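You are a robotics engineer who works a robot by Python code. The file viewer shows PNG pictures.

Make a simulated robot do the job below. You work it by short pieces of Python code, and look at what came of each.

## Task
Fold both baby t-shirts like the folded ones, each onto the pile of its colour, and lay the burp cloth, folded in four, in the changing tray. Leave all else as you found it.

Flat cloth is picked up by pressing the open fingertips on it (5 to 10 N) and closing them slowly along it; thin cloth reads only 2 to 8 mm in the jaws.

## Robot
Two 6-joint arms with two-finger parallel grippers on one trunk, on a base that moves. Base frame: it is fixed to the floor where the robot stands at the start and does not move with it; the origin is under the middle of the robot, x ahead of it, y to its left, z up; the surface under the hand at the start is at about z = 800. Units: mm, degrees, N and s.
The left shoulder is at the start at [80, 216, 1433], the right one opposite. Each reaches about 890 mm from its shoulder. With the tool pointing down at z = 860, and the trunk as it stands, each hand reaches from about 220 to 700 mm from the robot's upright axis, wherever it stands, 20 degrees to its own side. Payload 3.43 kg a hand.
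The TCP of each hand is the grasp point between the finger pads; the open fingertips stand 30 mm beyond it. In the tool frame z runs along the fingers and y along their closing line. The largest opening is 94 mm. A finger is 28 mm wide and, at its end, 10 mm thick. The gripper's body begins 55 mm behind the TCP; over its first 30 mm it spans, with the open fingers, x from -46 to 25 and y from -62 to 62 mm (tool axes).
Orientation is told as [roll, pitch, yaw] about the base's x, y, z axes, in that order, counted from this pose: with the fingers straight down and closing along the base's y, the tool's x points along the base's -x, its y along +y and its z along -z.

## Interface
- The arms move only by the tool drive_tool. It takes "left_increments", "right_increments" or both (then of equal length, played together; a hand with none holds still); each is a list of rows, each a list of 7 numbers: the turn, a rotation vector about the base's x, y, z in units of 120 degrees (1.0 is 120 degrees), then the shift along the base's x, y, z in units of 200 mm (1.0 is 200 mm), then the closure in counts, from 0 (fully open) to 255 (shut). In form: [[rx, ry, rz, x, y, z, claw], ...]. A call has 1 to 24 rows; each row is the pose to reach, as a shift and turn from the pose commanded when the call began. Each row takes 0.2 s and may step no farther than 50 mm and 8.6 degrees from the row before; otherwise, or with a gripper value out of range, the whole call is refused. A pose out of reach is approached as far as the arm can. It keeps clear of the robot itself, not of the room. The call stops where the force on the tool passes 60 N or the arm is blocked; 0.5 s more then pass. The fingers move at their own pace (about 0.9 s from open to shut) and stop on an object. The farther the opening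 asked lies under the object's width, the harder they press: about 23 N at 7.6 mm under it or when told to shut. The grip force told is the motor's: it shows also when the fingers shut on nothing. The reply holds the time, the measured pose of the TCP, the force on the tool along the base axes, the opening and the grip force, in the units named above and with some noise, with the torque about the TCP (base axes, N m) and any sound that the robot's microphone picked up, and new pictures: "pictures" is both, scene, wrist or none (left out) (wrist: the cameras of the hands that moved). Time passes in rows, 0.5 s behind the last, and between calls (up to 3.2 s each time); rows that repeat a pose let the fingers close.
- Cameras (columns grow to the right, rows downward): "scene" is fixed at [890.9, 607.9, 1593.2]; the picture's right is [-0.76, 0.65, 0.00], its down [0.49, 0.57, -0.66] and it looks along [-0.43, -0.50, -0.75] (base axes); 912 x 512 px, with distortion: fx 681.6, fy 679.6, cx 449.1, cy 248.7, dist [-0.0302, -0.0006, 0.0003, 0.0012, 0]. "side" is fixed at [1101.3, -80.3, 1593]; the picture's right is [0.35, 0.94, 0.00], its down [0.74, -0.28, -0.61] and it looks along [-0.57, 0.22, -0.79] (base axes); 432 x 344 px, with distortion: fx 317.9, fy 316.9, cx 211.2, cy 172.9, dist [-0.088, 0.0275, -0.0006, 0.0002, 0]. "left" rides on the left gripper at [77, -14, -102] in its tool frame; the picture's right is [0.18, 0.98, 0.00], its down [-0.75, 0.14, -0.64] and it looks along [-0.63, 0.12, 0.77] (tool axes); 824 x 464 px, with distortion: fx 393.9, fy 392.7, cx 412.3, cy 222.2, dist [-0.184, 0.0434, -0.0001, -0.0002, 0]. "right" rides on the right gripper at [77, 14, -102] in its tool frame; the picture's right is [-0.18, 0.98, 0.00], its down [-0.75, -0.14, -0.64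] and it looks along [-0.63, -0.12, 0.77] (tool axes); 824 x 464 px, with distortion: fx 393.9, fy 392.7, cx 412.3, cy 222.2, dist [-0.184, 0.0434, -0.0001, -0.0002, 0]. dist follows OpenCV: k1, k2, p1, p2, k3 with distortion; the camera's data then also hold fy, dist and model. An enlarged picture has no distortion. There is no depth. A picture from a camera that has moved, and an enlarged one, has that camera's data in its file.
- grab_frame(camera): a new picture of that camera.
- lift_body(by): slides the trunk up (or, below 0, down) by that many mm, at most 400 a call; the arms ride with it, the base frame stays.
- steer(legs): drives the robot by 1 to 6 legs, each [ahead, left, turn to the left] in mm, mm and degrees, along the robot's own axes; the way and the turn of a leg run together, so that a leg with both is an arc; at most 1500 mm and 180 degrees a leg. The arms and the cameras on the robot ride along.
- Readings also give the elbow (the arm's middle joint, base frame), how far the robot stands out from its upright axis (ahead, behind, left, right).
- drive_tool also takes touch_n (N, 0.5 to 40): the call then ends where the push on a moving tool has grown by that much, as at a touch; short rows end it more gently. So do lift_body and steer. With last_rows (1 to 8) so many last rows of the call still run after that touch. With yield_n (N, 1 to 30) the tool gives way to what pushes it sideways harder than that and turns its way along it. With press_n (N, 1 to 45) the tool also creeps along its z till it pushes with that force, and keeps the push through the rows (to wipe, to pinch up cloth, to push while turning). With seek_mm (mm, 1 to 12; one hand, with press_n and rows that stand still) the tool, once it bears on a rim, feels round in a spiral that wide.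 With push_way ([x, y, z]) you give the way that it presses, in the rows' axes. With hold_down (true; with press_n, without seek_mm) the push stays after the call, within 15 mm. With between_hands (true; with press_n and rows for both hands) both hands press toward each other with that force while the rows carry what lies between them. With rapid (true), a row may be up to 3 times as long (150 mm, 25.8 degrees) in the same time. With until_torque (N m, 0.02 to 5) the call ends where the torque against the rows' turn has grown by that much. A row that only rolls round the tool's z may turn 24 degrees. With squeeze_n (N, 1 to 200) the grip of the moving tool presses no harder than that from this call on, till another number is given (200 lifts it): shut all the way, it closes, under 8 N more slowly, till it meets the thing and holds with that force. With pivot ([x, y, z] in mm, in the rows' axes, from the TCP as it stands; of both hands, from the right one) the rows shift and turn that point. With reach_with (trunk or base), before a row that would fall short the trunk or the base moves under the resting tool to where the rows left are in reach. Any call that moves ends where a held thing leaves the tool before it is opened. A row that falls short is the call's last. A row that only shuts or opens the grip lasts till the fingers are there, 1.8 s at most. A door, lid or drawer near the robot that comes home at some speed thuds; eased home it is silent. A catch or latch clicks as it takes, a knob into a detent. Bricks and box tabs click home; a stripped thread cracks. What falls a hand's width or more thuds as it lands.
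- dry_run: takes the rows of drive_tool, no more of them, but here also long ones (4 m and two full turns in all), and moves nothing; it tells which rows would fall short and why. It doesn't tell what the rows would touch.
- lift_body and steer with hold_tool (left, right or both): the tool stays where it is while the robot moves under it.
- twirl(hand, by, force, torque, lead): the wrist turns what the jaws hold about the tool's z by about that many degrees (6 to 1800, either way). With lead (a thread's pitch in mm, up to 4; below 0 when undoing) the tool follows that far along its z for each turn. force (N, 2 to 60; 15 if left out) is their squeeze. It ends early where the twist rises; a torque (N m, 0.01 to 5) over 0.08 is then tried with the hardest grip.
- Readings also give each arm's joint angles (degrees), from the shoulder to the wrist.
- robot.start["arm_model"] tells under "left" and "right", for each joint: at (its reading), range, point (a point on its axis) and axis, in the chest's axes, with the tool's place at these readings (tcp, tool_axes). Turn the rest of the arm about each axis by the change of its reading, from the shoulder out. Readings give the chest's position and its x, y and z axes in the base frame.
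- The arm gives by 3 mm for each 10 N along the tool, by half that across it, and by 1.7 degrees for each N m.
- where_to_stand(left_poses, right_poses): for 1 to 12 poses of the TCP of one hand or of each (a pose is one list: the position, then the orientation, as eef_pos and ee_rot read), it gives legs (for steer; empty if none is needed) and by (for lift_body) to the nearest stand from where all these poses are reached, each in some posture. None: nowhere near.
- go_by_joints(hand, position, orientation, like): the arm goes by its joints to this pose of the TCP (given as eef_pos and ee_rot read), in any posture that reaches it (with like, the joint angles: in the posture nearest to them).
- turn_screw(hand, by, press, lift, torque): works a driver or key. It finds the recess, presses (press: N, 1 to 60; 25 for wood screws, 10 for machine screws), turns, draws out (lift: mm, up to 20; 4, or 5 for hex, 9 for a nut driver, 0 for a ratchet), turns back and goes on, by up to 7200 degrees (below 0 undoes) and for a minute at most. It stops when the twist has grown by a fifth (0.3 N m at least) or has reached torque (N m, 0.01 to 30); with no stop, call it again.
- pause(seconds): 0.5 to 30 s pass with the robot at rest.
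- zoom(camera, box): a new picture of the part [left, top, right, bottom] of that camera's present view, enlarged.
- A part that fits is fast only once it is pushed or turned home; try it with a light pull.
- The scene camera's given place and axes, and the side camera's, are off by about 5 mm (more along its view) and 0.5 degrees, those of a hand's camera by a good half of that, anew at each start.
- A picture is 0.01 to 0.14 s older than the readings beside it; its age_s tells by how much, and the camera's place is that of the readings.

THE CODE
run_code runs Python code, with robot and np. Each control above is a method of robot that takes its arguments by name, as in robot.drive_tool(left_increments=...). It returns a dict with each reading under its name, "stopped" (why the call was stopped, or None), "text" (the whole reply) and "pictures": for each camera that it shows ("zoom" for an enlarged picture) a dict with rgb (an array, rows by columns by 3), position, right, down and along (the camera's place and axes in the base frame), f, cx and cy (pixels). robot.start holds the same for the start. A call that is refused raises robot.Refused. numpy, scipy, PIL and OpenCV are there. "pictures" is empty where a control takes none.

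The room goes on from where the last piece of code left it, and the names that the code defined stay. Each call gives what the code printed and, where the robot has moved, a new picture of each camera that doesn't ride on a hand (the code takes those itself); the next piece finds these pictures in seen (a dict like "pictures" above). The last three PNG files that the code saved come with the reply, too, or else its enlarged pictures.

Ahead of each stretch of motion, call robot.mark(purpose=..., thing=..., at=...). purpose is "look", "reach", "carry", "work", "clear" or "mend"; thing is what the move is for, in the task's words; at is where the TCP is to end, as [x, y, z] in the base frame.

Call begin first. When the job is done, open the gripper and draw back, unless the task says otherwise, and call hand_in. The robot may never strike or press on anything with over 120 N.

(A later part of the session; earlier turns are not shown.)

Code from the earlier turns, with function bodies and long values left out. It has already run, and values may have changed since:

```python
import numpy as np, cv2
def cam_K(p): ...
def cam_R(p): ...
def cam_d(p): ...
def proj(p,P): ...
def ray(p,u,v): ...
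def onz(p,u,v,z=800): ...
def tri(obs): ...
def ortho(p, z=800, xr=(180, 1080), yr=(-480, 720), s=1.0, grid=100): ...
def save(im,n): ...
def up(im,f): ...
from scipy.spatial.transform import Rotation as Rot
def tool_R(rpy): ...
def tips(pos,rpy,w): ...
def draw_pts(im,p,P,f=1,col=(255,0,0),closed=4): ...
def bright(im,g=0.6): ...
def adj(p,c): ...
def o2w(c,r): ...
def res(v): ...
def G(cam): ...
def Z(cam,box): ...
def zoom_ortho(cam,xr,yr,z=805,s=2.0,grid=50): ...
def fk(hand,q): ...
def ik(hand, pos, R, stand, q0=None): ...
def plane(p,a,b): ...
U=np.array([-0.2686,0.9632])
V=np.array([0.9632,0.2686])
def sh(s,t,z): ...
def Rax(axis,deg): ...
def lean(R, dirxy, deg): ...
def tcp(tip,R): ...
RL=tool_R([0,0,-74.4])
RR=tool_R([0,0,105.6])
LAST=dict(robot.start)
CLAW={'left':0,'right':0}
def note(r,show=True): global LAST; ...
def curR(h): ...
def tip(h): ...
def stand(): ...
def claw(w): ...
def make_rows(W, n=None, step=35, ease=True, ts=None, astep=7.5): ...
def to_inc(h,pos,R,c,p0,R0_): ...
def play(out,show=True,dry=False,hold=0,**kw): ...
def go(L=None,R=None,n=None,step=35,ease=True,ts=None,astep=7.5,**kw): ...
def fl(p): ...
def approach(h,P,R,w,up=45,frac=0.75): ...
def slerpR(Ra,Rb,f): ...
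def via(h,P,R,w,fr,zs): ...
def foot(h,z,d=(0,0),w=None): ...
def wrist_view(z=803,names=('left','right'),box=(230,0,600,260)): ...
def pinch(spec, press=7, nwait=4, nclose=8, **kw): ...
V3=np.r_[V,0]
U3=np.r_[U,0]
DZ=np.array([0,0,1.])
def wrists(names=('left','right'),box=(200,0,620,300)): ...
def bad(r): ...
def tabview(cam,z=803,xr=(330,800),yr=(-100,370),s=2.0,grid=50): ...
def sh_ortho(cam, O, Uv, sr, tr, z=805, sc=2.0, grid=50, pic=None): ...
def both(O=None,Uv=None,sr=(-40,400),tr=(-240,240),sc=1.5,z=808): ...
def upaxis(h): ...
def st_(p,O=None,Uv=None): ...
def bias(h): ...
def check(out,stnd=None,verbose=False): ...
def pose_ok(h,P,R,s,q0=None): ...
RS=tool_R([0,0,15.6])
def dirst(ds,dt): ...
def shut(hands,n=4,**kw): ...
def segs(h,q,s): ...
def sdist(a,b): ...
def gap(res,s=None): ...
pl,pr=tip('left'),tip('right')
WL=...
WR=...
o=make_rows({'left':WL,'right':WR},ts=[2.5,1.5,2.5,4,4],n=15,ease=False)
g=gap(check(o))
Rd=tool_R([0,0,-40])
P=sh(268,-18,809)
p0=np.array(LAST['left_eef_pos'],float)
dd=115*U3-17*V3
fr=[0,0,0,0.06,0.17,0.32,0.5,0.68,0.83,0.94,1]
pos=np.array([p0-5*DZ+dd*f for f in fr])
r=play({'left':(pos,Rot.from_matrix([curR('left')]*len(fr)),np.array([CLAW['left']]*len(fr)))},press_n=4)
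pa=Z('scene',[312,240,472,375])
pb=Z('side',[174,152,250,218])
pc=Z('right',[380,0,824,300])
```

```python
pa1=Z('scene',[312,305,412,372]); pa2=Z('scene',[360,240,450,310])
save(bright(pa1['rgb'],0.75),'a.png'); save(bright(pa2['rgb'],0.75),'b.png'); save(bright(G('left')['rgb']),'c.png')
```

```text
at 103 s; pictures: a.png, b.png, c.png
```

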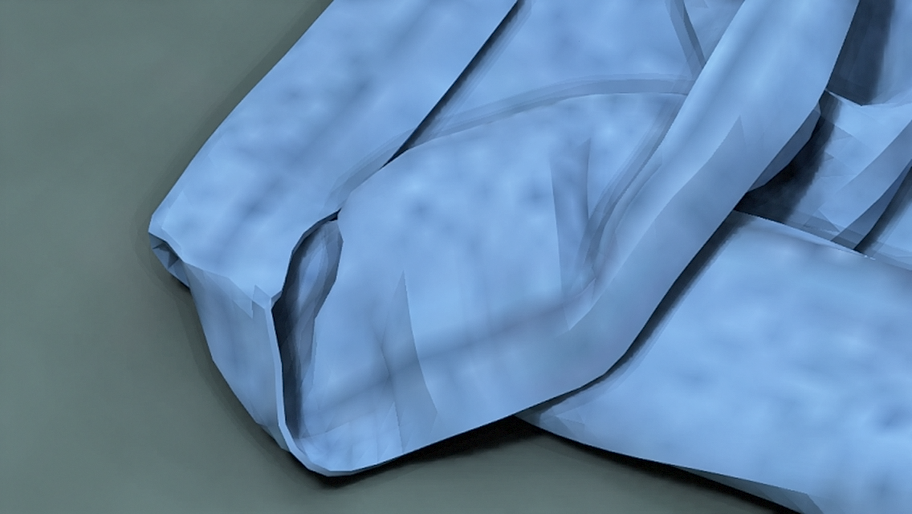

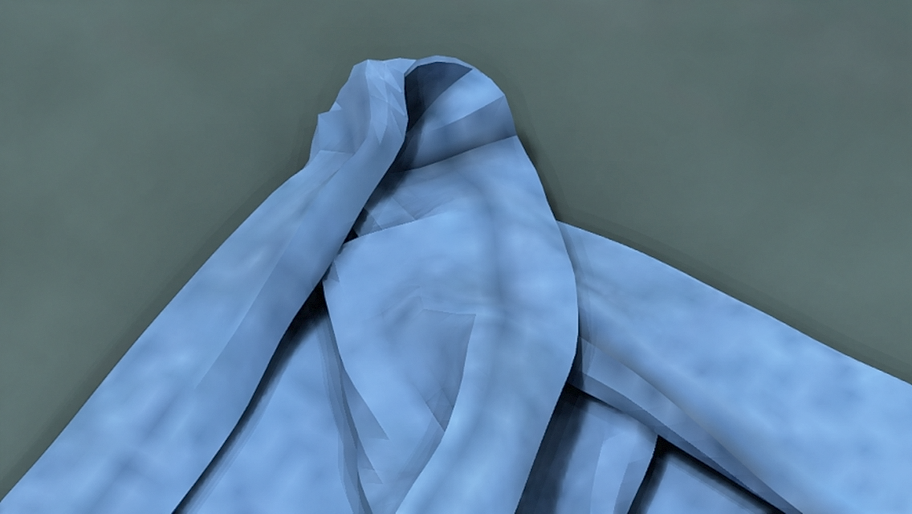

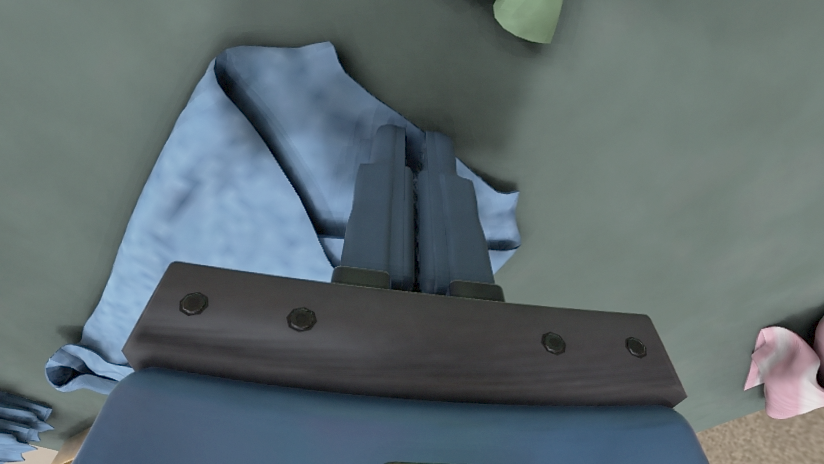

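```python
def T2(p1,a,p2,b,f2=2,nm=''):
    X,e=tri([(p1,*a),(p2,(b[0]+.5)/f2-.5,(b[1]+.5)/f2-.5)]); print(nm,'world',X.round(1),'st',st_(X).round(1),'err',np.round(e[0],1)); return X
T2(pa1,(325,474),pb,(665,591),nm='far tip')
T2(pa1,(272,302),pb,(577,559),nm='far kink')
T2(pa1,(150,230),pb,(476,634),nm='far fold corner')
T2(pa1,(612,370),pb,(673,420),nm='back rim')
T2(pa2,(445,57),pb,(150,147),nm='near loop')
T2(pa2,(368,61),pb,(125,152),nm='near kink')
T2(pa2,(320,114),pb,(90,232),nm='near fold corner')
T2(pa2,(516,136),pb,(168,162),nm='near back rim')
```

```text
far tip world [676.8 152.4 804. ] st [150.1  90.7] err 0.4
far kink world [668.9 128.2 822.8] st [129.   76.6] err 0.6
far fold corner world [675.1  95.7 813.4] st [96.  73.9] err 1.5
back rim world [629.5 173.9 813.8] st [183.5  51. ] err 1.4
near loop world [501.9  59.9 838.8] st [ 108.  -102.5] err 0.8
near kink world [512.4  52.  845.2] st [ 97.6 -94.6] err 4.2
near fold corner world [516.1  37.9 818.7] st [ 83.  -94.8] err 3.7
near back rim world [490.6  68.  814. ] st [ 118.8 -111.3] err 0.1
at 103 s; pictures: none, as the robot has not moved
```

```python
RRb=lean(RS,U,14)
PLa=sh(147,85,806); PRa=sh(104,-108,820)
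WL=[(tip('left')+45*DZ-10*U3,curR('left'),10),(sh(260,40,885),slerpR(curR('left'),RS,0.6),42),(PLa+45*DZ+6*U3,RS,42),(PLa,RS,42)]
p0=tip('right')
WR=[(p0+8*U3,slerpR(curR('right'),RRb,0.15),46),(sh(35,-112,900),slerpR(curR('right'),RRb,0.65),46),(PRa-48*RRb[:,2],RRb,46),(PRa,RRb,46)]
o=make_rows({'left':WL,'right':WR},ts=[2,6,4.5,2.5]); g=gap(check(o)); r=play(o,dry=True)
for s_,z,t in ((135,870,95),(110,900,95),(70,860,95),(45,818,95)):
    print(s_,*pose_ok('left',sh(s_,t,z),lean(RS,U,5),stand()),*pose_ok('right',sh(s_,-46-t,z),lean(RS,U,30),stand()))
robot.mark(purpose='mend',thing='hem of the blue baby t-shirt',at=fl(tcp(PLa,RS)))
if 'short' not in r['text'] and g>10:
    r=play(o)
    save(wrists(),'a.png'); save(up(Z('side',[164,140,260,222])['rgb'],2),'c.png')
```

```text
left err 0.0 min [ -22.   -4.    0.   59.   -0. -105.  -61.] max [  7.  24.   0. 105.   0. -83.  24.] elbow z 1065.0
right err 0.0 min [ -28.  -13.    0.  102.    1. -112.  -80.] max [ -9.  -8.   0. 123.  13. -87.  26.] elbow z 1066.0
arm gap [315 315 311 294 266 235 206 179 158 138 108  80  63  57  54  53  53]
dry 17 rows: every row is in reach
135 [-25.  27.   0.  66.  -4. -95.  26.] 0.0 [-25. -15.   0. 112.  28. -85.  23.] 0.0
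110 [ -27.   29.    0.   68.   -4. -100.   29.] 0.0 [-20. -16.   0. 119.  28. -92.  21.] 0.0
70 [-31.  34.   0.  52.  -4. -89.  33.] 0.0 [-11. -18.   0. 113.  30. -90.  10.] 0.0
45 [-33.  43.   0.  28.  -4. -74.  36.] 0.0 [ -5. -18.   0. 105.  30. -86.   1.] 0.0
t 106.6 stopped: None
  left tip [672.3 150.3 805.9] rot [0.1, 0.1, 15.2] F [-0.6, -0.5, 0.6] w 42.0 g 0.0
  right tip [498.6  55.6 822.1] rot [14.6, 0.1, 15.8] F [0.3, 0.6, 0.5] w 45.7 g 0.1
  | left joints allow a turn about the tool's z of: [190.0, -140.0] | right joints allow a turn about the tool's z of: [140.0, -190.0]
at 107 s; pictures: scene, side, a.png, c.png
```

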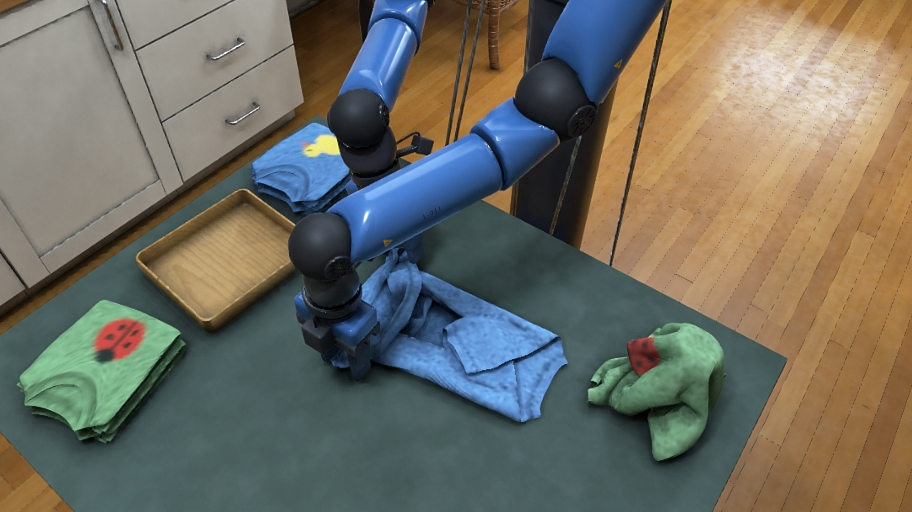

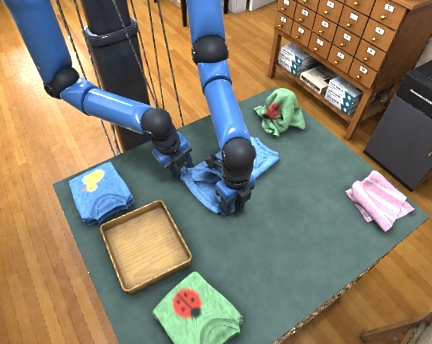

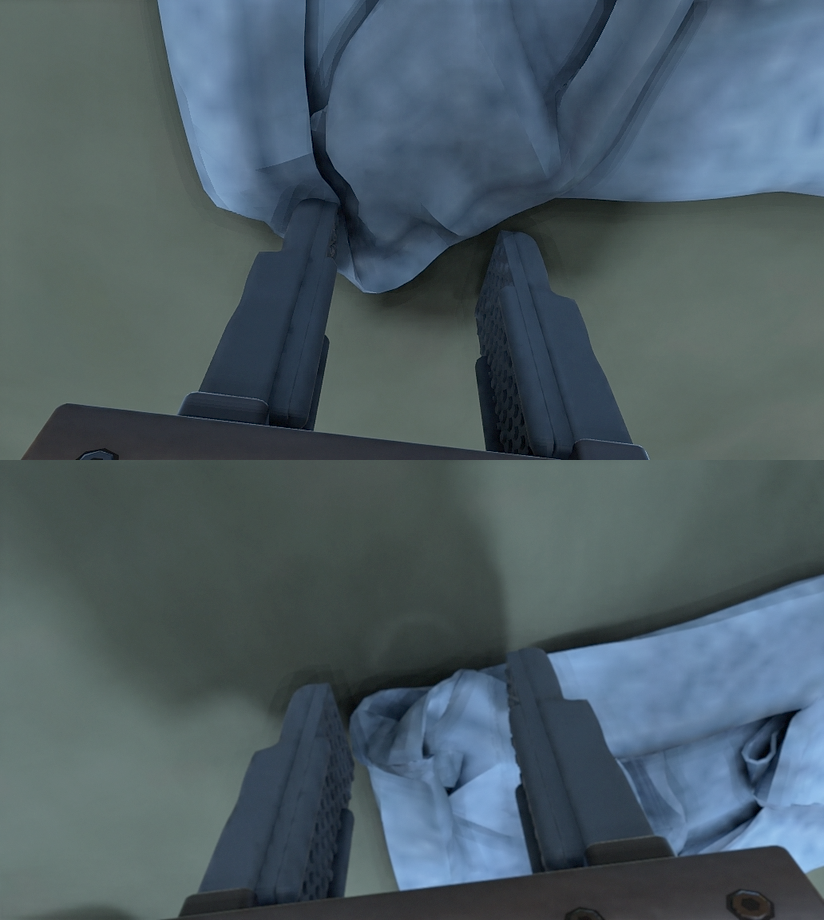

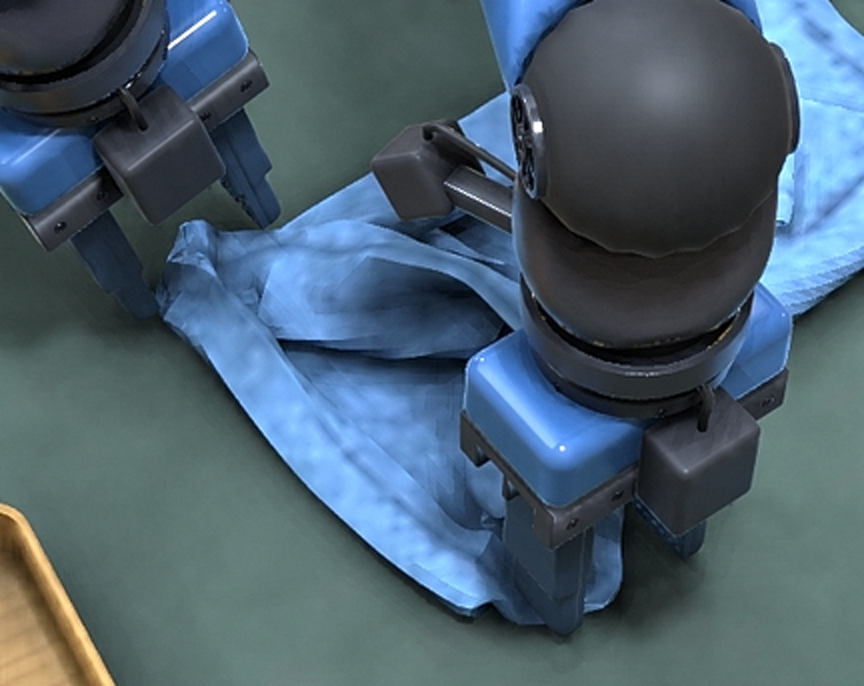

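```python
pl,pr=tip('left'),tip('right')
WL=[(pl-3.5*DZ,None,None),(pl-3.5*DZ-15*U3,None,0),(pl-3.5*DZ-15*U3,None,0)]
WR=[(pr+3*DZ,None,None),(pr+2*DZ+2*U3,None,0),(pr+2*DZ+2*U3,None,0)]
r=go(L=WL,R=WR,ts=[1,5,2],n=8,ease=False)
if min(LAST['left_gripper_width'],LAST['right_gripper_width'])>1.2:
    WL=[(sh(132,82,850),RS,None),(sh(128,80,905),lean(RS,U,3),None)]
    WR=[(sh(112,-114,858),lean(RS,U,20),None),(sh(122,-132,905),lean(RS,U,28),None)]
    o=make_rows({'left':WL,'right':WR},step=18); g=gap(check(o)); r=play(o)
save(np.vstack([bright(G(h)['rgb'],0.6) for h in ('left','right')]),'a.png'); save(up(Z('side',[140,120,280,232])['rgb'],2),'c.png'); save(Z('scene',[280,170,600,430])['rgb'],'b.png')
```

```text
t 108.3 stopped: None
  left tip [676.4 136.9 803. ] rot [-0.1, 0.1, 15.6] F [-0.6, 2.2, 2.9] w 3.8 g 5.4
  right tip [496.7  56.9 822.3] rot [14.6, 0.1, 15.8] F [0.1, 0.3, 0.2] w 2.4 g 9.5
  | left joints allow a turn about the tool's z of: [190.0, -140.0] | right joints allow a turn about the tool's z of: [140.0, -190.0]
left err 0.0 min [ -26.   24.    0.   58.   -3. -102.   25.] max [-23.  25.   0.  76.   0. -83.  27.] elbow z 1113.0
right err 0.0 min [-27. -14.   0. 103.  14. -93.  25.] max [-23.  -9.   0. 118.  26. -88.  25.] elbow z 1066.0
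arm gap [53 52 53 55 59 63 68 67]
t 110.5 stopped: None
  left tip [671.6 127.1 904.9] rot [3.1, 0.0, 15.6] F [-0.6, 0.5, 0.6] w 3.8 g 5.4
  right tip [469.9  65.5 906.1] rot [27.4, 0.1, 15.7] F [-0.2, -0.5, -0.2] w 2.4 g 9.3
  | left joints allow a turn about the tool's z of: [200.0, -140.0] | right joints allow a turn about the tool's z of: [140.0, -190.0]
at 111 s; pictures: scene, side, a.png, c.png, b.png
```

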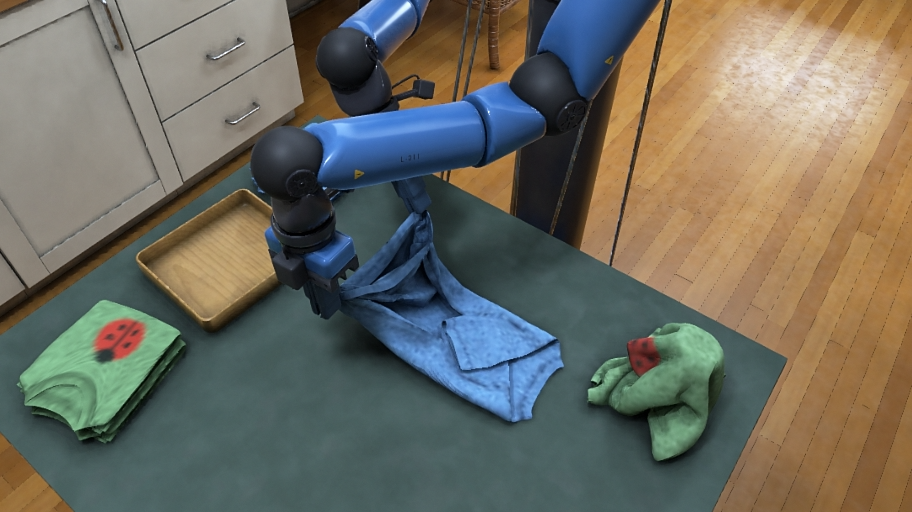

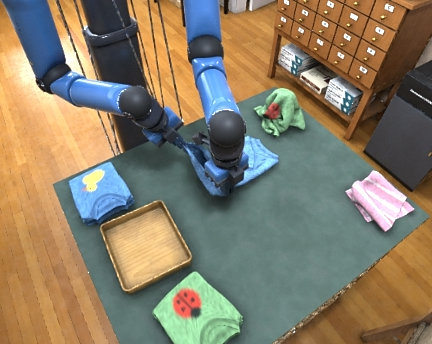

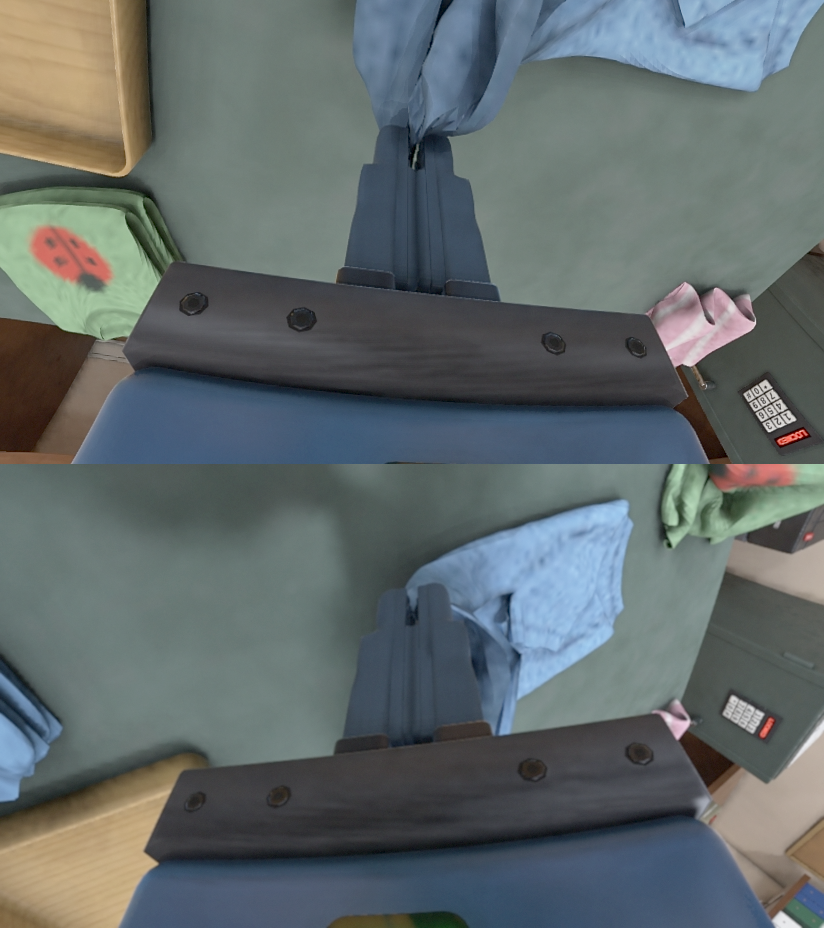

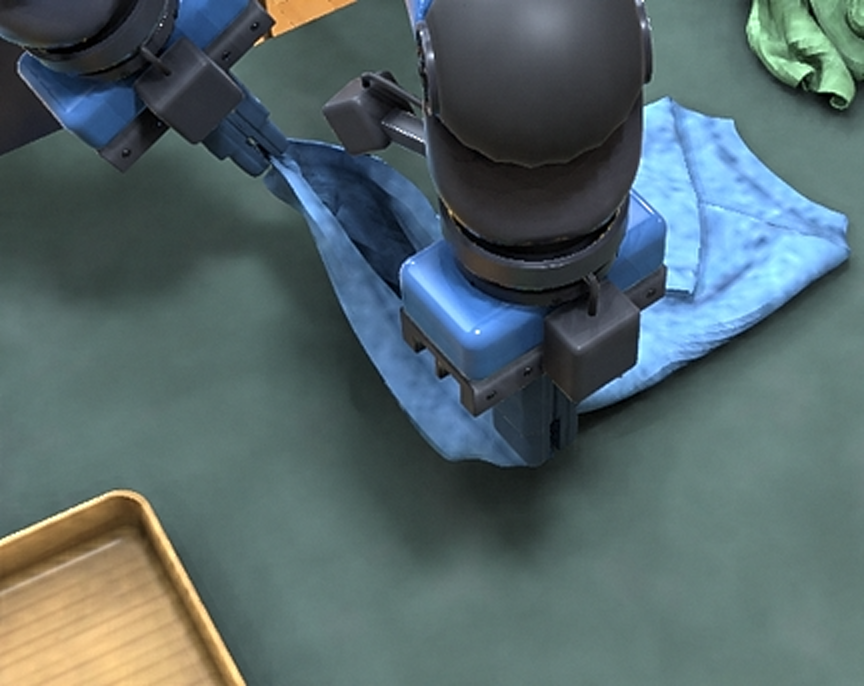

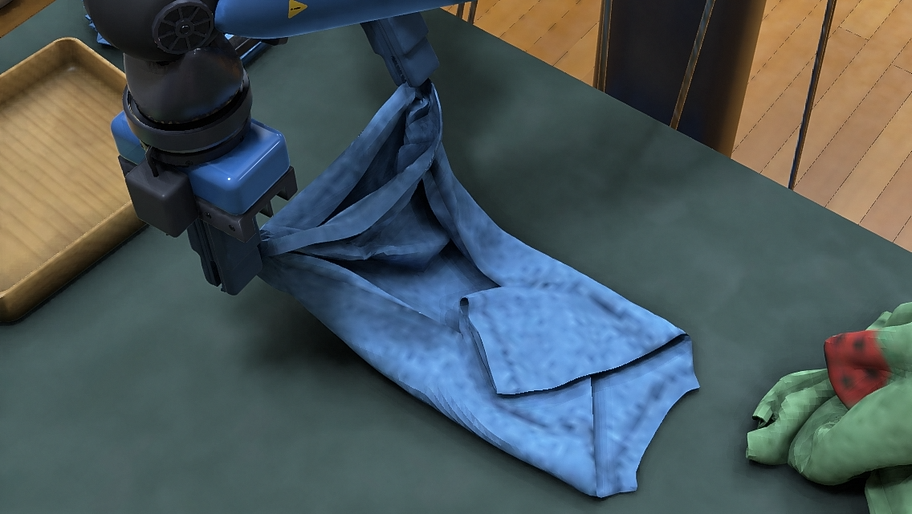

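```python
WL=[(sh(100,88,896),lean(RS,U,4),None),(sh(66,88,858),lean(RS,U,5),None),(sh(46,88,820),lean(RS,U,5),None)]
WR=[(sh(98,-134,896),lean(RS,U,32),None),(sh(66,-135,858),lean(RS,U,38),None),(sh(46,-135,822),lean(RS,U,42),None)]
o=make_rows({'left':WL,'right':WR},step=18); g=gap(check(o)); r=play(o,dry=True)
if 'short' not in r['text']:
    r=play(o)
save(np.vstack([bright(G(h)['rgb'],0.6) for h in ('left','right')]),'a.png'); save(both(sr=(-10,440),tr=(-170,150),sc=1.4),'c.png'); save(Z('scene',[260,190,580,430])['rgb'],'b.png')
```

```text
left err 0.0 min [ -33.   26.    0.   34.   -4. -102.   28.] max [-26.  40.   0.  75.  -3. -77.  36.] elbow z 1119.0
right err 0.0 min [-21. -17.   0.  99.  27. -94.  -9.] max [  4. -14.   0. 118.  42. -89.  24.] elbow z 1069.0
arm gap [69 79 82 83 83 84 84 84 84]
dry 9 rows: every row is in reach
t 113.2 stopped: None
  left tip [701.7  51.3 817.6] rot [5.3, 0.3, 15.7] F [0.5, 1.3, -0.2] w 3.8 g 5.3
  right tip [487.3  -8.5 819.9] rot [42.0, -0.1, 15.8] F [-0.1, -0.6, -0.2] w 2.4 g 9.1
  | left joints allow a turn about the tool's z of: [200.0, -130.0] | right joints allow a turn about the tool's z of: [180.0, -160.0]
at 114 s; pictures: scene, side, a.png, c.png, b.png
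```

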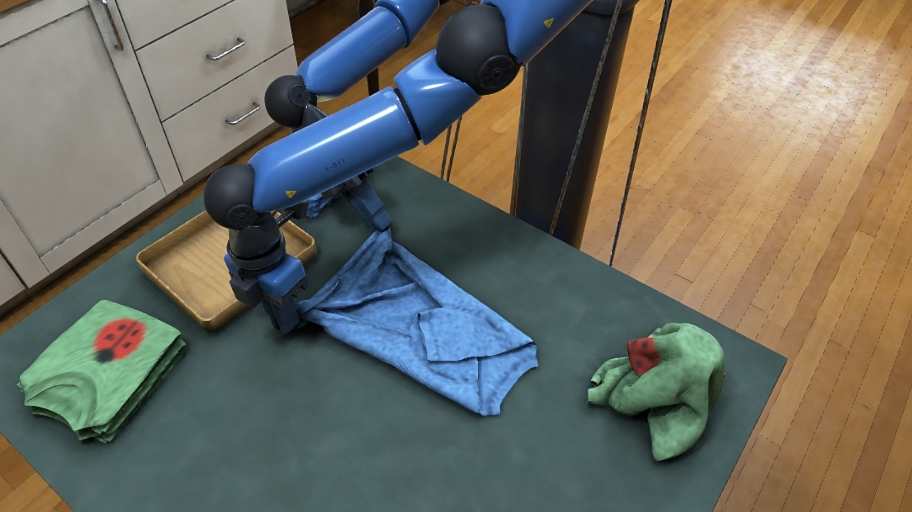

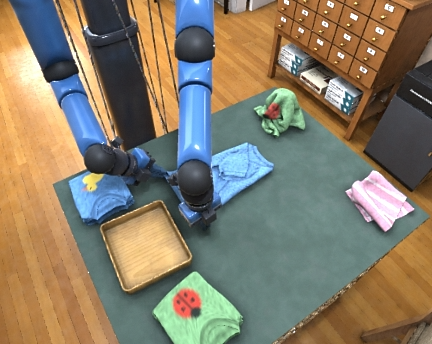

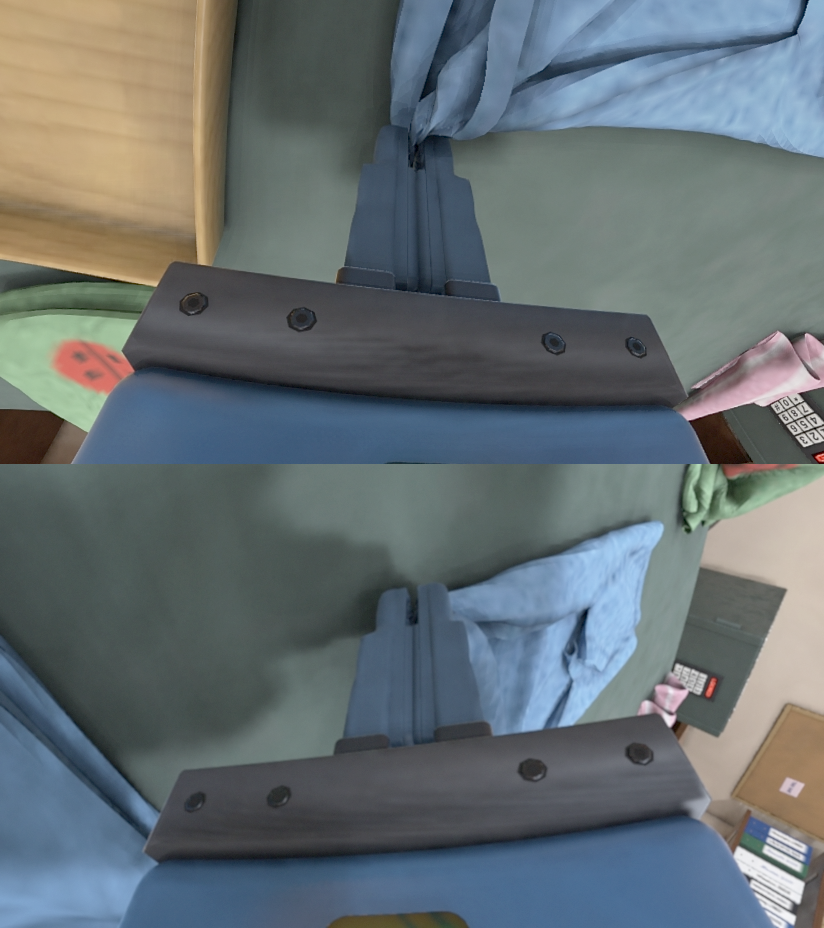

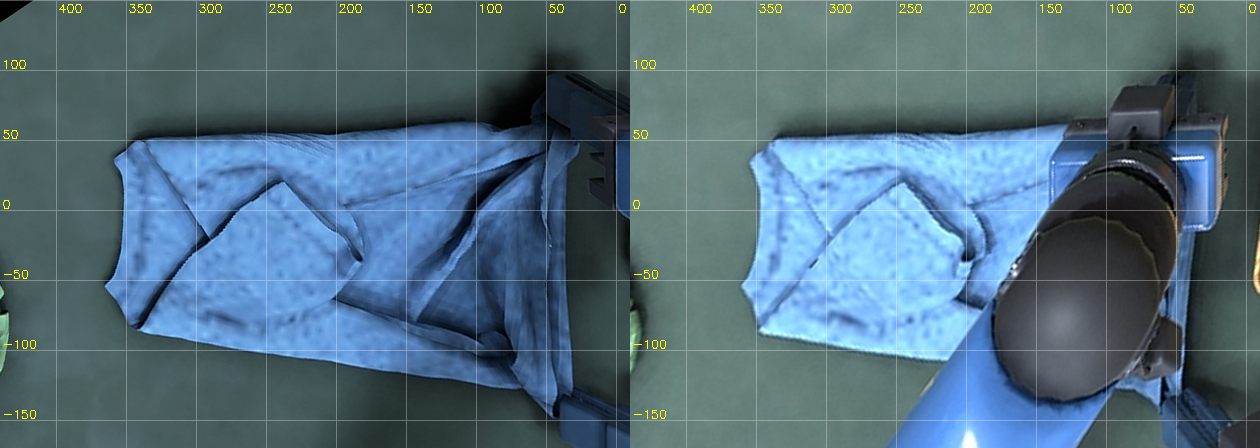

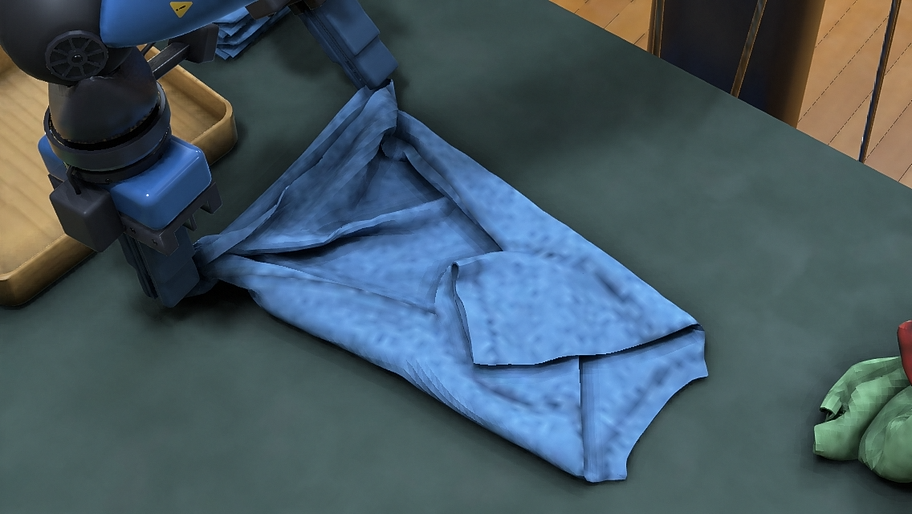

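```python
pl,pr=tip('left'),tip('right')
WL=[(pl-4*U3,None,16),(pl-22*U3+3*DZ,None,16),(pl-26*U3+30*DZ,None,18),(sh(70,85,895),lean(RS,-U,5),30),(sh(210,60,912),RS,34),(sh(380,20,905),RS,34)]
WR=[(pr-4*U3+3*DZ,None,16),(pr-24*U3+6*DZ,lean(RS,U,38),18),(pr-32*U3+34*DZ,lean(RS,U,28),20),(sh(-10,-125,890),lean(Rax([0,0,1],15)@RS,U,14),30),(sh(-35,-115,908),Rax([0,0,1],42)@RS,30),(sh(-40,-112,910),Rax([0,0,1],75)@RS,30)]
o=make_rows({'left':WL,'right':WR},ts=[2,2,1.5,2.5,4,4.5],n=17,ease=False); g=gap(check(o)); r=play(o,dry=True)
if 'short' not in r['text'] and g>10:
    r=play(o)
    pa=Z('scene',[255,215,475,370]); pb=Z('side',[148,150,248,235])
    save(bright(pa['rgb'],0.8),'a.png'); save(up(pb['rgb'],2),'b.png'); save(both(sr=(-20,400),tr=(-180,150)),'c.png')
```

```text
left err 0.0 min [ -35.    6.    0.   18.   -4. -109.   -5.] max [  7.  48.   0. 103.   4. -70.  39.] elbow z 1073.0
right err 0.0 min [ -12.  -17.    0.   99.    0. -111.  -66.] max [  7. -12.   0. 123.  42. -89.  -1.] elbow z 1067.0
arm gap [ 84  84  84  83  82  82  84  92 103 119 141 166 195 230 260 289 312]
dry 17 rows: every row is in reach
t 117.5 stopped: None
  left tip [546.9 352.3 905.8] rot [-0.3, -0.2, 15.5] F [0.7, -0.6, 0.5] w 34.0 g 0.1
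  right tip [532.8 -84.7 910.7] rot [0.4, -0.2, 90.5] F [-0.2, 0.4, -0.1] w 29.8 g 0.0
  | left joints allow a turn about the tool's z of: [160.0, -170.0] | right joints allow a turn about the tool's z of: [230.0, -100.0]
at 118 s; pictures: scene, side, a.png, b.png, c.png
```

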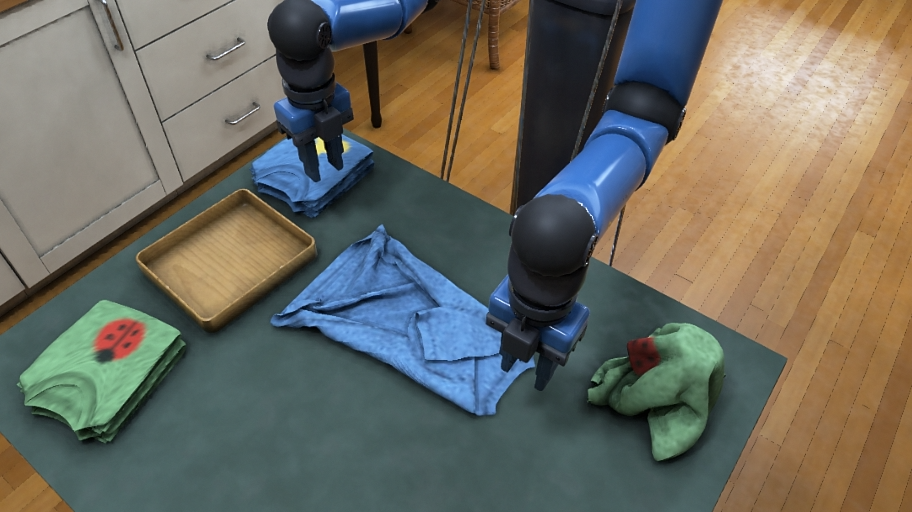

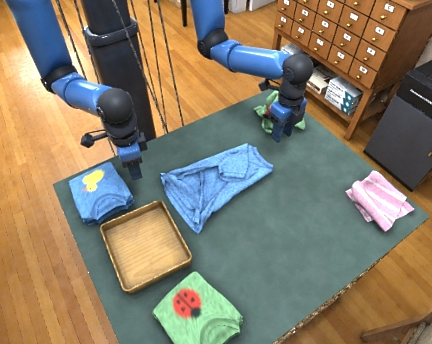

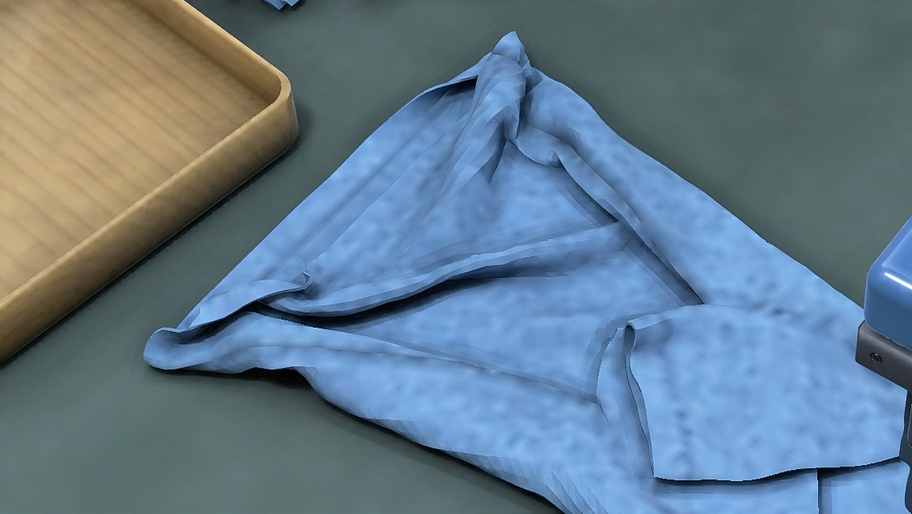

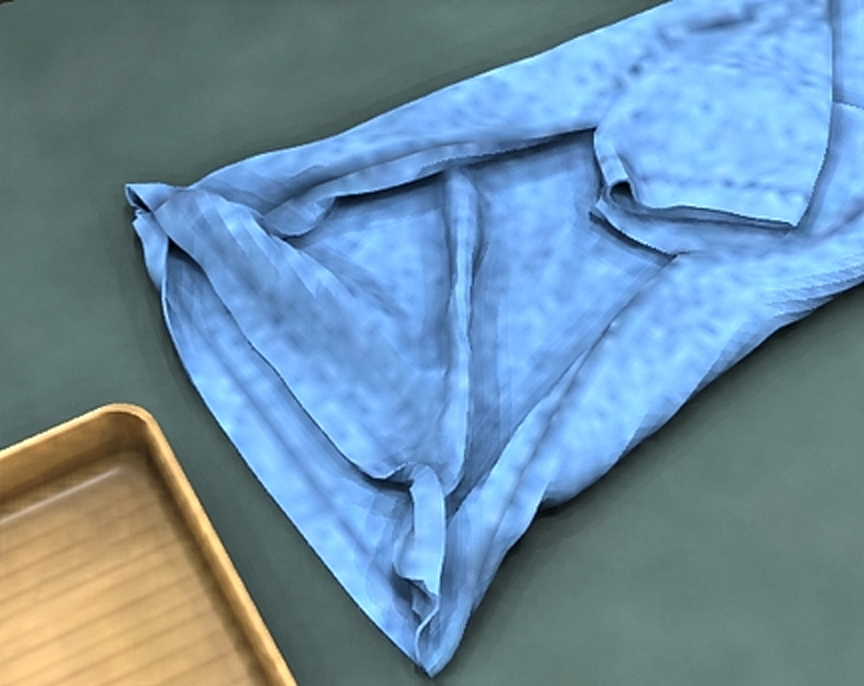

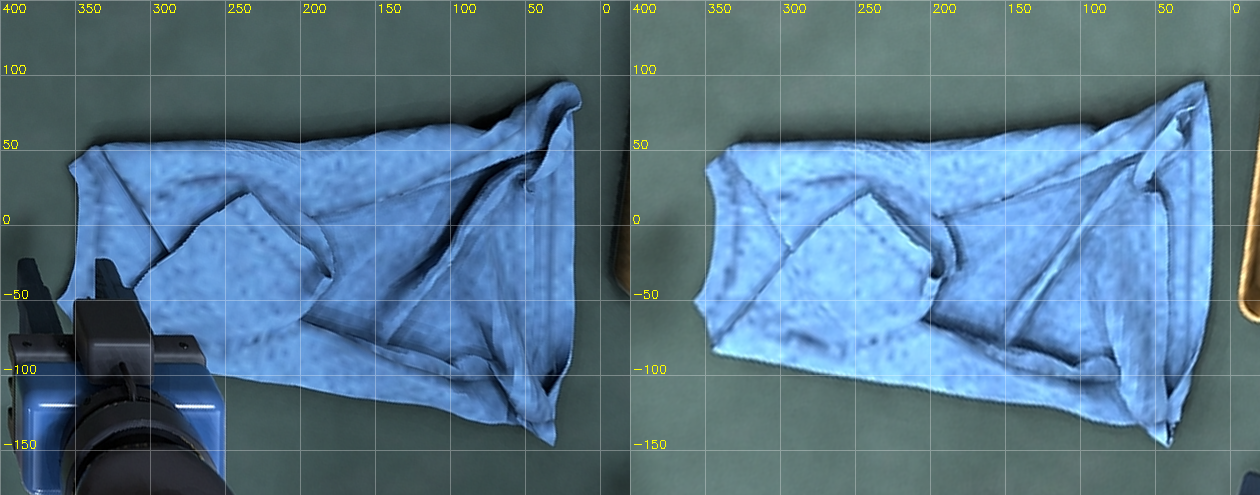

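```python
Rd=tool_R([0,0,10])
WL=[(sh(345,0,860),Rd,6),(sh(332,-6,808),Rd,6)]
WR=[(sh(50,-45,868),RR,48),(sh(63,-27,811),RR,48)]
robot.mark(purpose='mend',thing='hem of the blue baby t-shirt',at=fl(sh(36,-31,833)))
o=make_rows({'left':WL,'right':WR},ts=[3.5,2.5]); g=gap(check(o)); r=play(o)
fr=[0,0,0,0.12,0.35,0.62,0.87,1]
n=len(fr); pl=np.array(LAST['left_eef_pos'],float); pr=np.array(LAST['right_eef_pos'],float)
o={'left':(np.array([pl-5*DZ]*n),Rot.from_matrix([curR('left')]*n),np.array([CLAW['left']]*n)),
   'right':(np.array([pr-6*DZ+f*(-28*U3-4*V3) for f in fr]),Rot.from_matrix([curR('right')]*n),np.array([CLAW['right']]*n))}
r=play(o,press_n=3)
save(both(sr=(-20,400),tr=(-180,150)),'c.png'); save(bright(G('right')['rgb']),'b.png')
```

```text
left err 0.0 min [  -1.    1.    0.   91.    0. -108.   -5.] max [  6.   5.   0. 103.   0. -92.  -3.] elbow z 1067.0
right err 0.0 min [ -24.  -10.    0.   88.    0. -111.  -68.] max [-14.   4.   0. 120.   0. -92. -64.] elbow z 1065.0
arm gap [296 257 219 191 174 162 154 152]
t 119.7 stopped: None
  left tip [534.8 302.5 810.6] rot [0.0, 0.3, 9.9] F [0.4, -0.5, 0.7] w 6.4 g 0.1
  right tip [585.2  35.  812.2] rot [0.2, 0.1, 105.3] F [-0.1, -0.8, 0.3] w 47.7 g 0.1
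  | left joints allow a turn about the tool's z of: [160.0, -170.0] | right joints allow a turn about the tool's z of: [240.0, -100.0]
t 121.9 stopped: None
  left tip [535.5 302.  801.2] rot [0.0, 0.0, 10.0] F [-0.1, -1.0, 2.6] w 5.8 g 0.0
  right tip [590.2   8.7 803.5] rot [0.0, 0.0, 105.3] F [-1.2, 1.9, 1.7] w 47.7 g 0.0
  | left joints allow a turn about the tool's z of: [160.0, -170.0] | right joints allow a turn about the tool's z of: [240.0, -100.0]
at 122 s; pictures: scene, side, c.png, b.png
```

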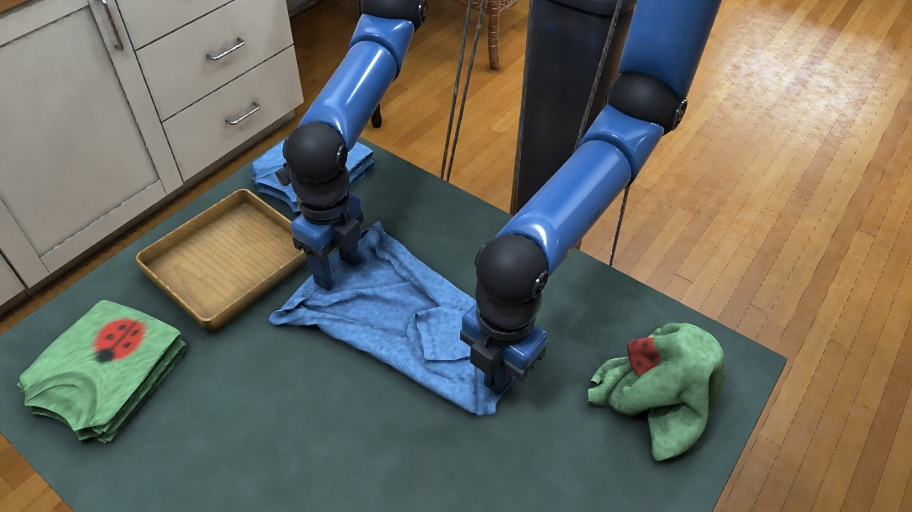

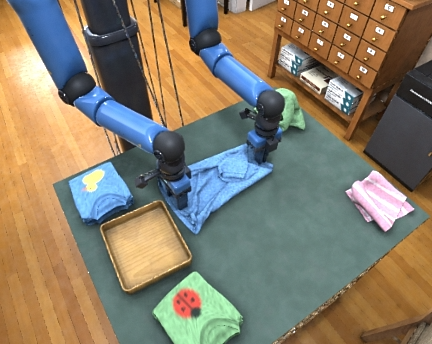

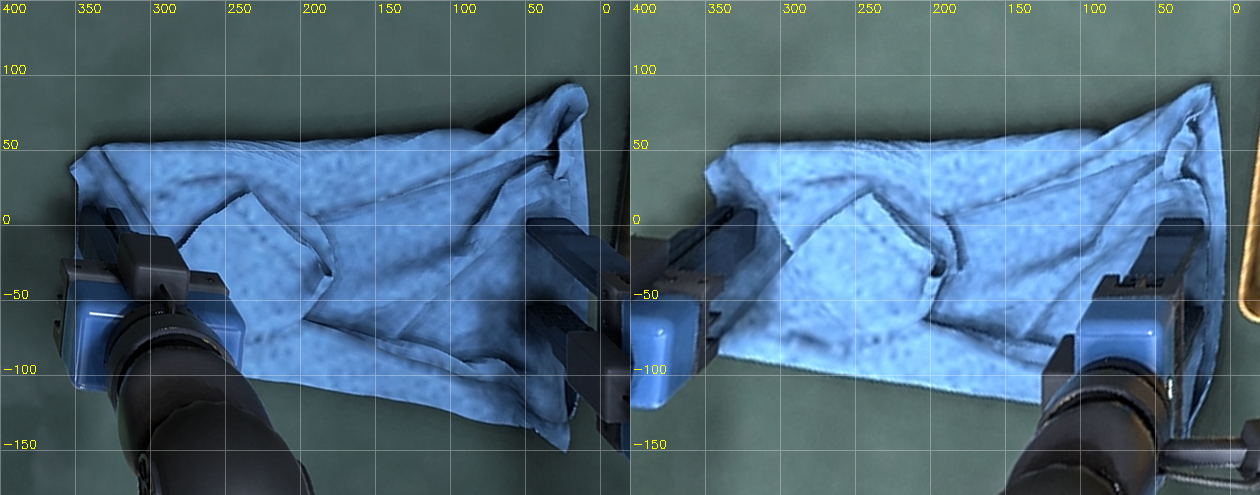

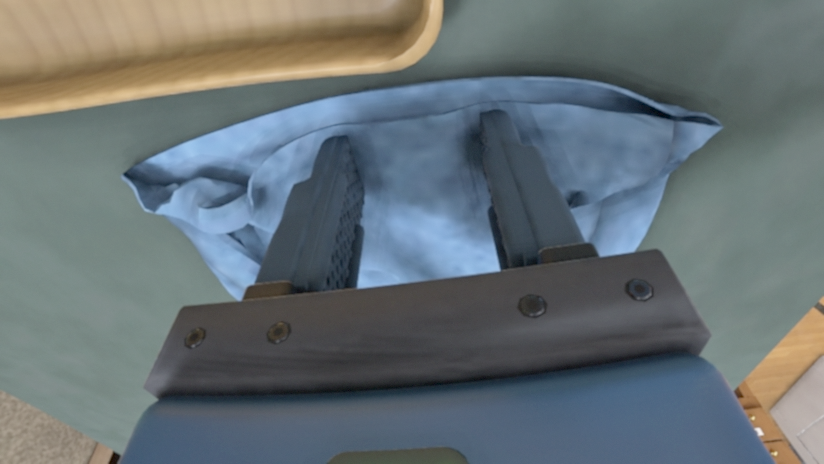

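```python
pl,pr=tip('left'),tip('right')
WL=[(pl+40*DZ,None,6),(sh(320,-15,880),Rax([0,0,1],-35)@Rd,20),(sh(300,-20,885),RL,30)]
WR=[(pr+35*DZ+10*V3,None,44),(sh(26,68,850),RR,38),(sh(26,81,828),RR,38)]
o=make_rows({'left':WL,'right':WR},ts=[2,5,5.5]); g=gap(check(o))
robot.mark(purpose='mend',thing='hem corner of the blue baby t-shirt',at=fl(sh(26,65,833)))
r=play(o)
save(wrist_view(z=805,names=('right',),box=(200,0,620,300)),'a.png'); save(both(sr=(-20,400),tr=(-180,150)),'c.png'); save(bright(G('left')['rgb']),'b.png')
```

```text
left err 0.0 min [  -6.   -0.    0.   92.    0. -106.  -82.] max [ -0.   1.   0. 106.   0. -92.  -3.] elbow z 1068.0
right err 0.0 min [-21.   2.   0.  70.   0. -97. -77.] max [-15.  20.   0.  93.   0. -90. -71.] elbow z 1070.0
arm gap [180 180 179 179 182 188 193 197 200 203 206 204 201 198 197]
t 126.0 stopped: None
  left tip [529.4 268.3 885.4] rot [0.1, -0.2, -74.4] F [-0.4, -0.1, 0.2] w 30.1 g 0.0
  right tip [700.8  28.  825.6] rot [-0.4, 0.0, 105.7] F [0.3, -0.4, 0.2] w 38.1 g 0.1
  | left joints allow a turn about the tool's z of: [90.0, -250.0] | right joints allow a turn about the tool's z of: [250.0, -90.0]
at 126 s; pictures: scene, side, a.png, c.png, b.png
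```

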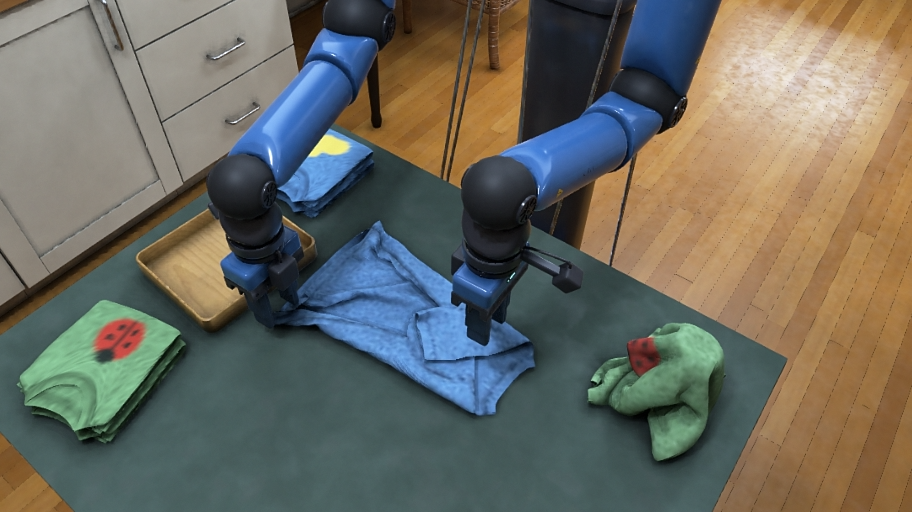

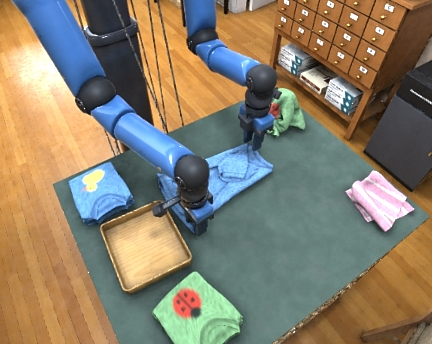

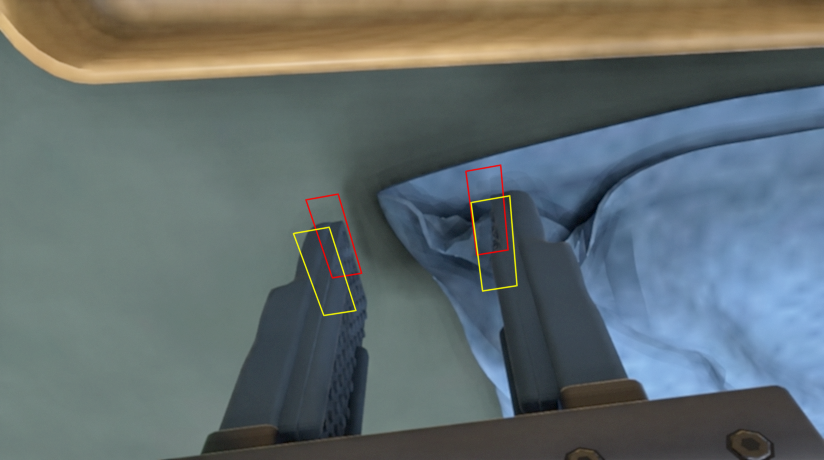

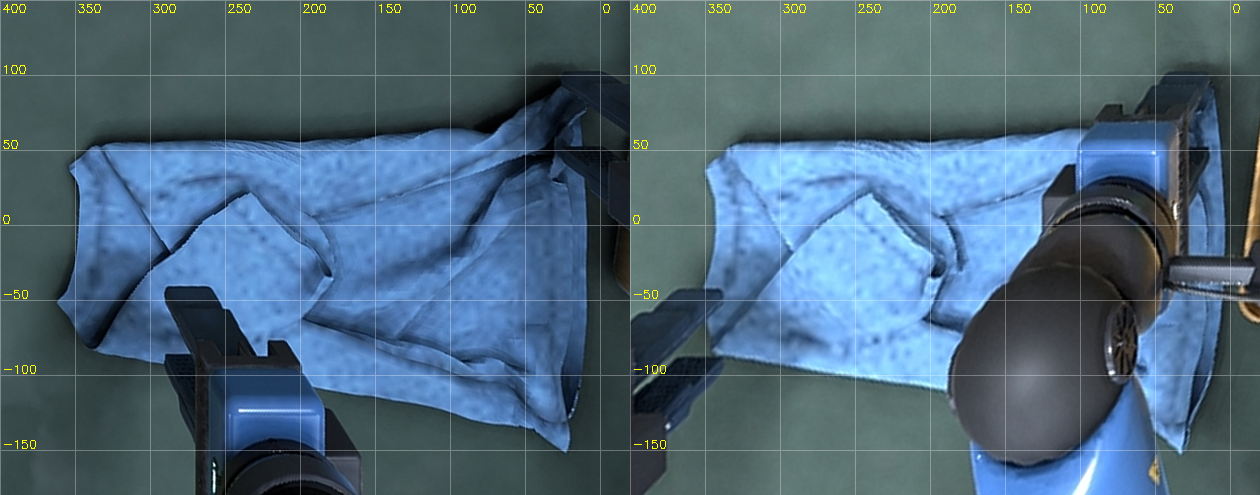

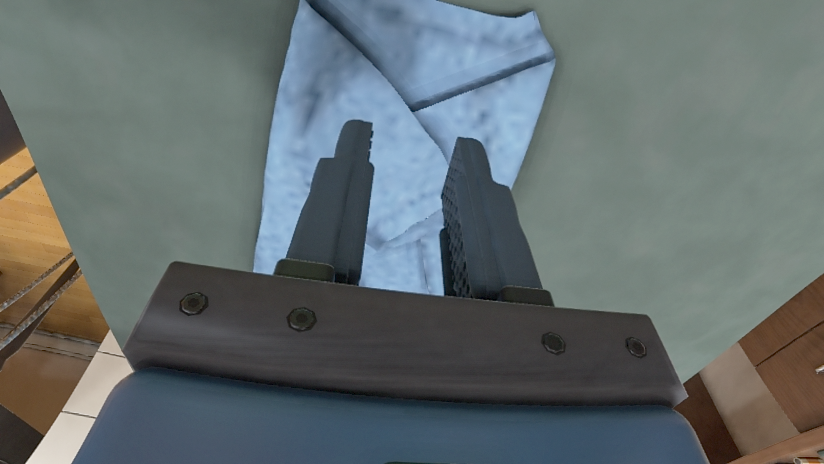

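```python
r=go(R=[(sh(25,77,810),RR,28)],n=2,show=False)
r=pinch({'right':(-5*DZ,-13*V3)},press=6,nwait=3,nclose=6)
p=st_(tip('right')); print(p)
if LAST['right_gripper_width']>1.5:
    b=bias('right')
    WR=[(sh(p[0],t,z)+b,lean(RR,V,a),None) for t,z,a in ((p[1]-3,824,12),(48,836,30),(34,831,45),(27,822,55))]
    r=go(R=WR,step=22,astep=6)
save(Z('scene',[240,215,460,370])['rgb'],'a.png'); save(both(sr=(-20,400),tr=(-180,150)),'c.png'); save(up(Z('side',[148,150,248,235])['rgb'],2),'b.png')
```

```text
t 129.4 stopped: None
  left tip [529.  268.2 885.2] rot [0.1, -0.2, -74.4] F [0.3, -0.8, -0.1] w 30.1 g 0.0
  right tip [687.8  25.2 804.7] rot [-0.2, 0.1, 105.6] F [3.8, 1.1, 5.6] w 4.3 g 4.8
  | right joints allow a turn about the tool's z of: [240.0, -90.0]
[24.6306364  67.19781097]
t 132.1 stopped: None
  left tip [529.2 268.2 885.2] rot [0.1, -0.2, -74.4] F [0.3, 0.5, 0.1] w 30.1 g 0.1
  right tip [648.1  13.9 821.4] rot [-54.6, 0.0, 105.6] F [0.1, -1.1, -0.8] w 3.4 g 2.6
  | right joints allow a turn about the tool's z of: [200.0, -130.0]
at 132 s; pictures: scene, side, a.png, c.png, b.png
```

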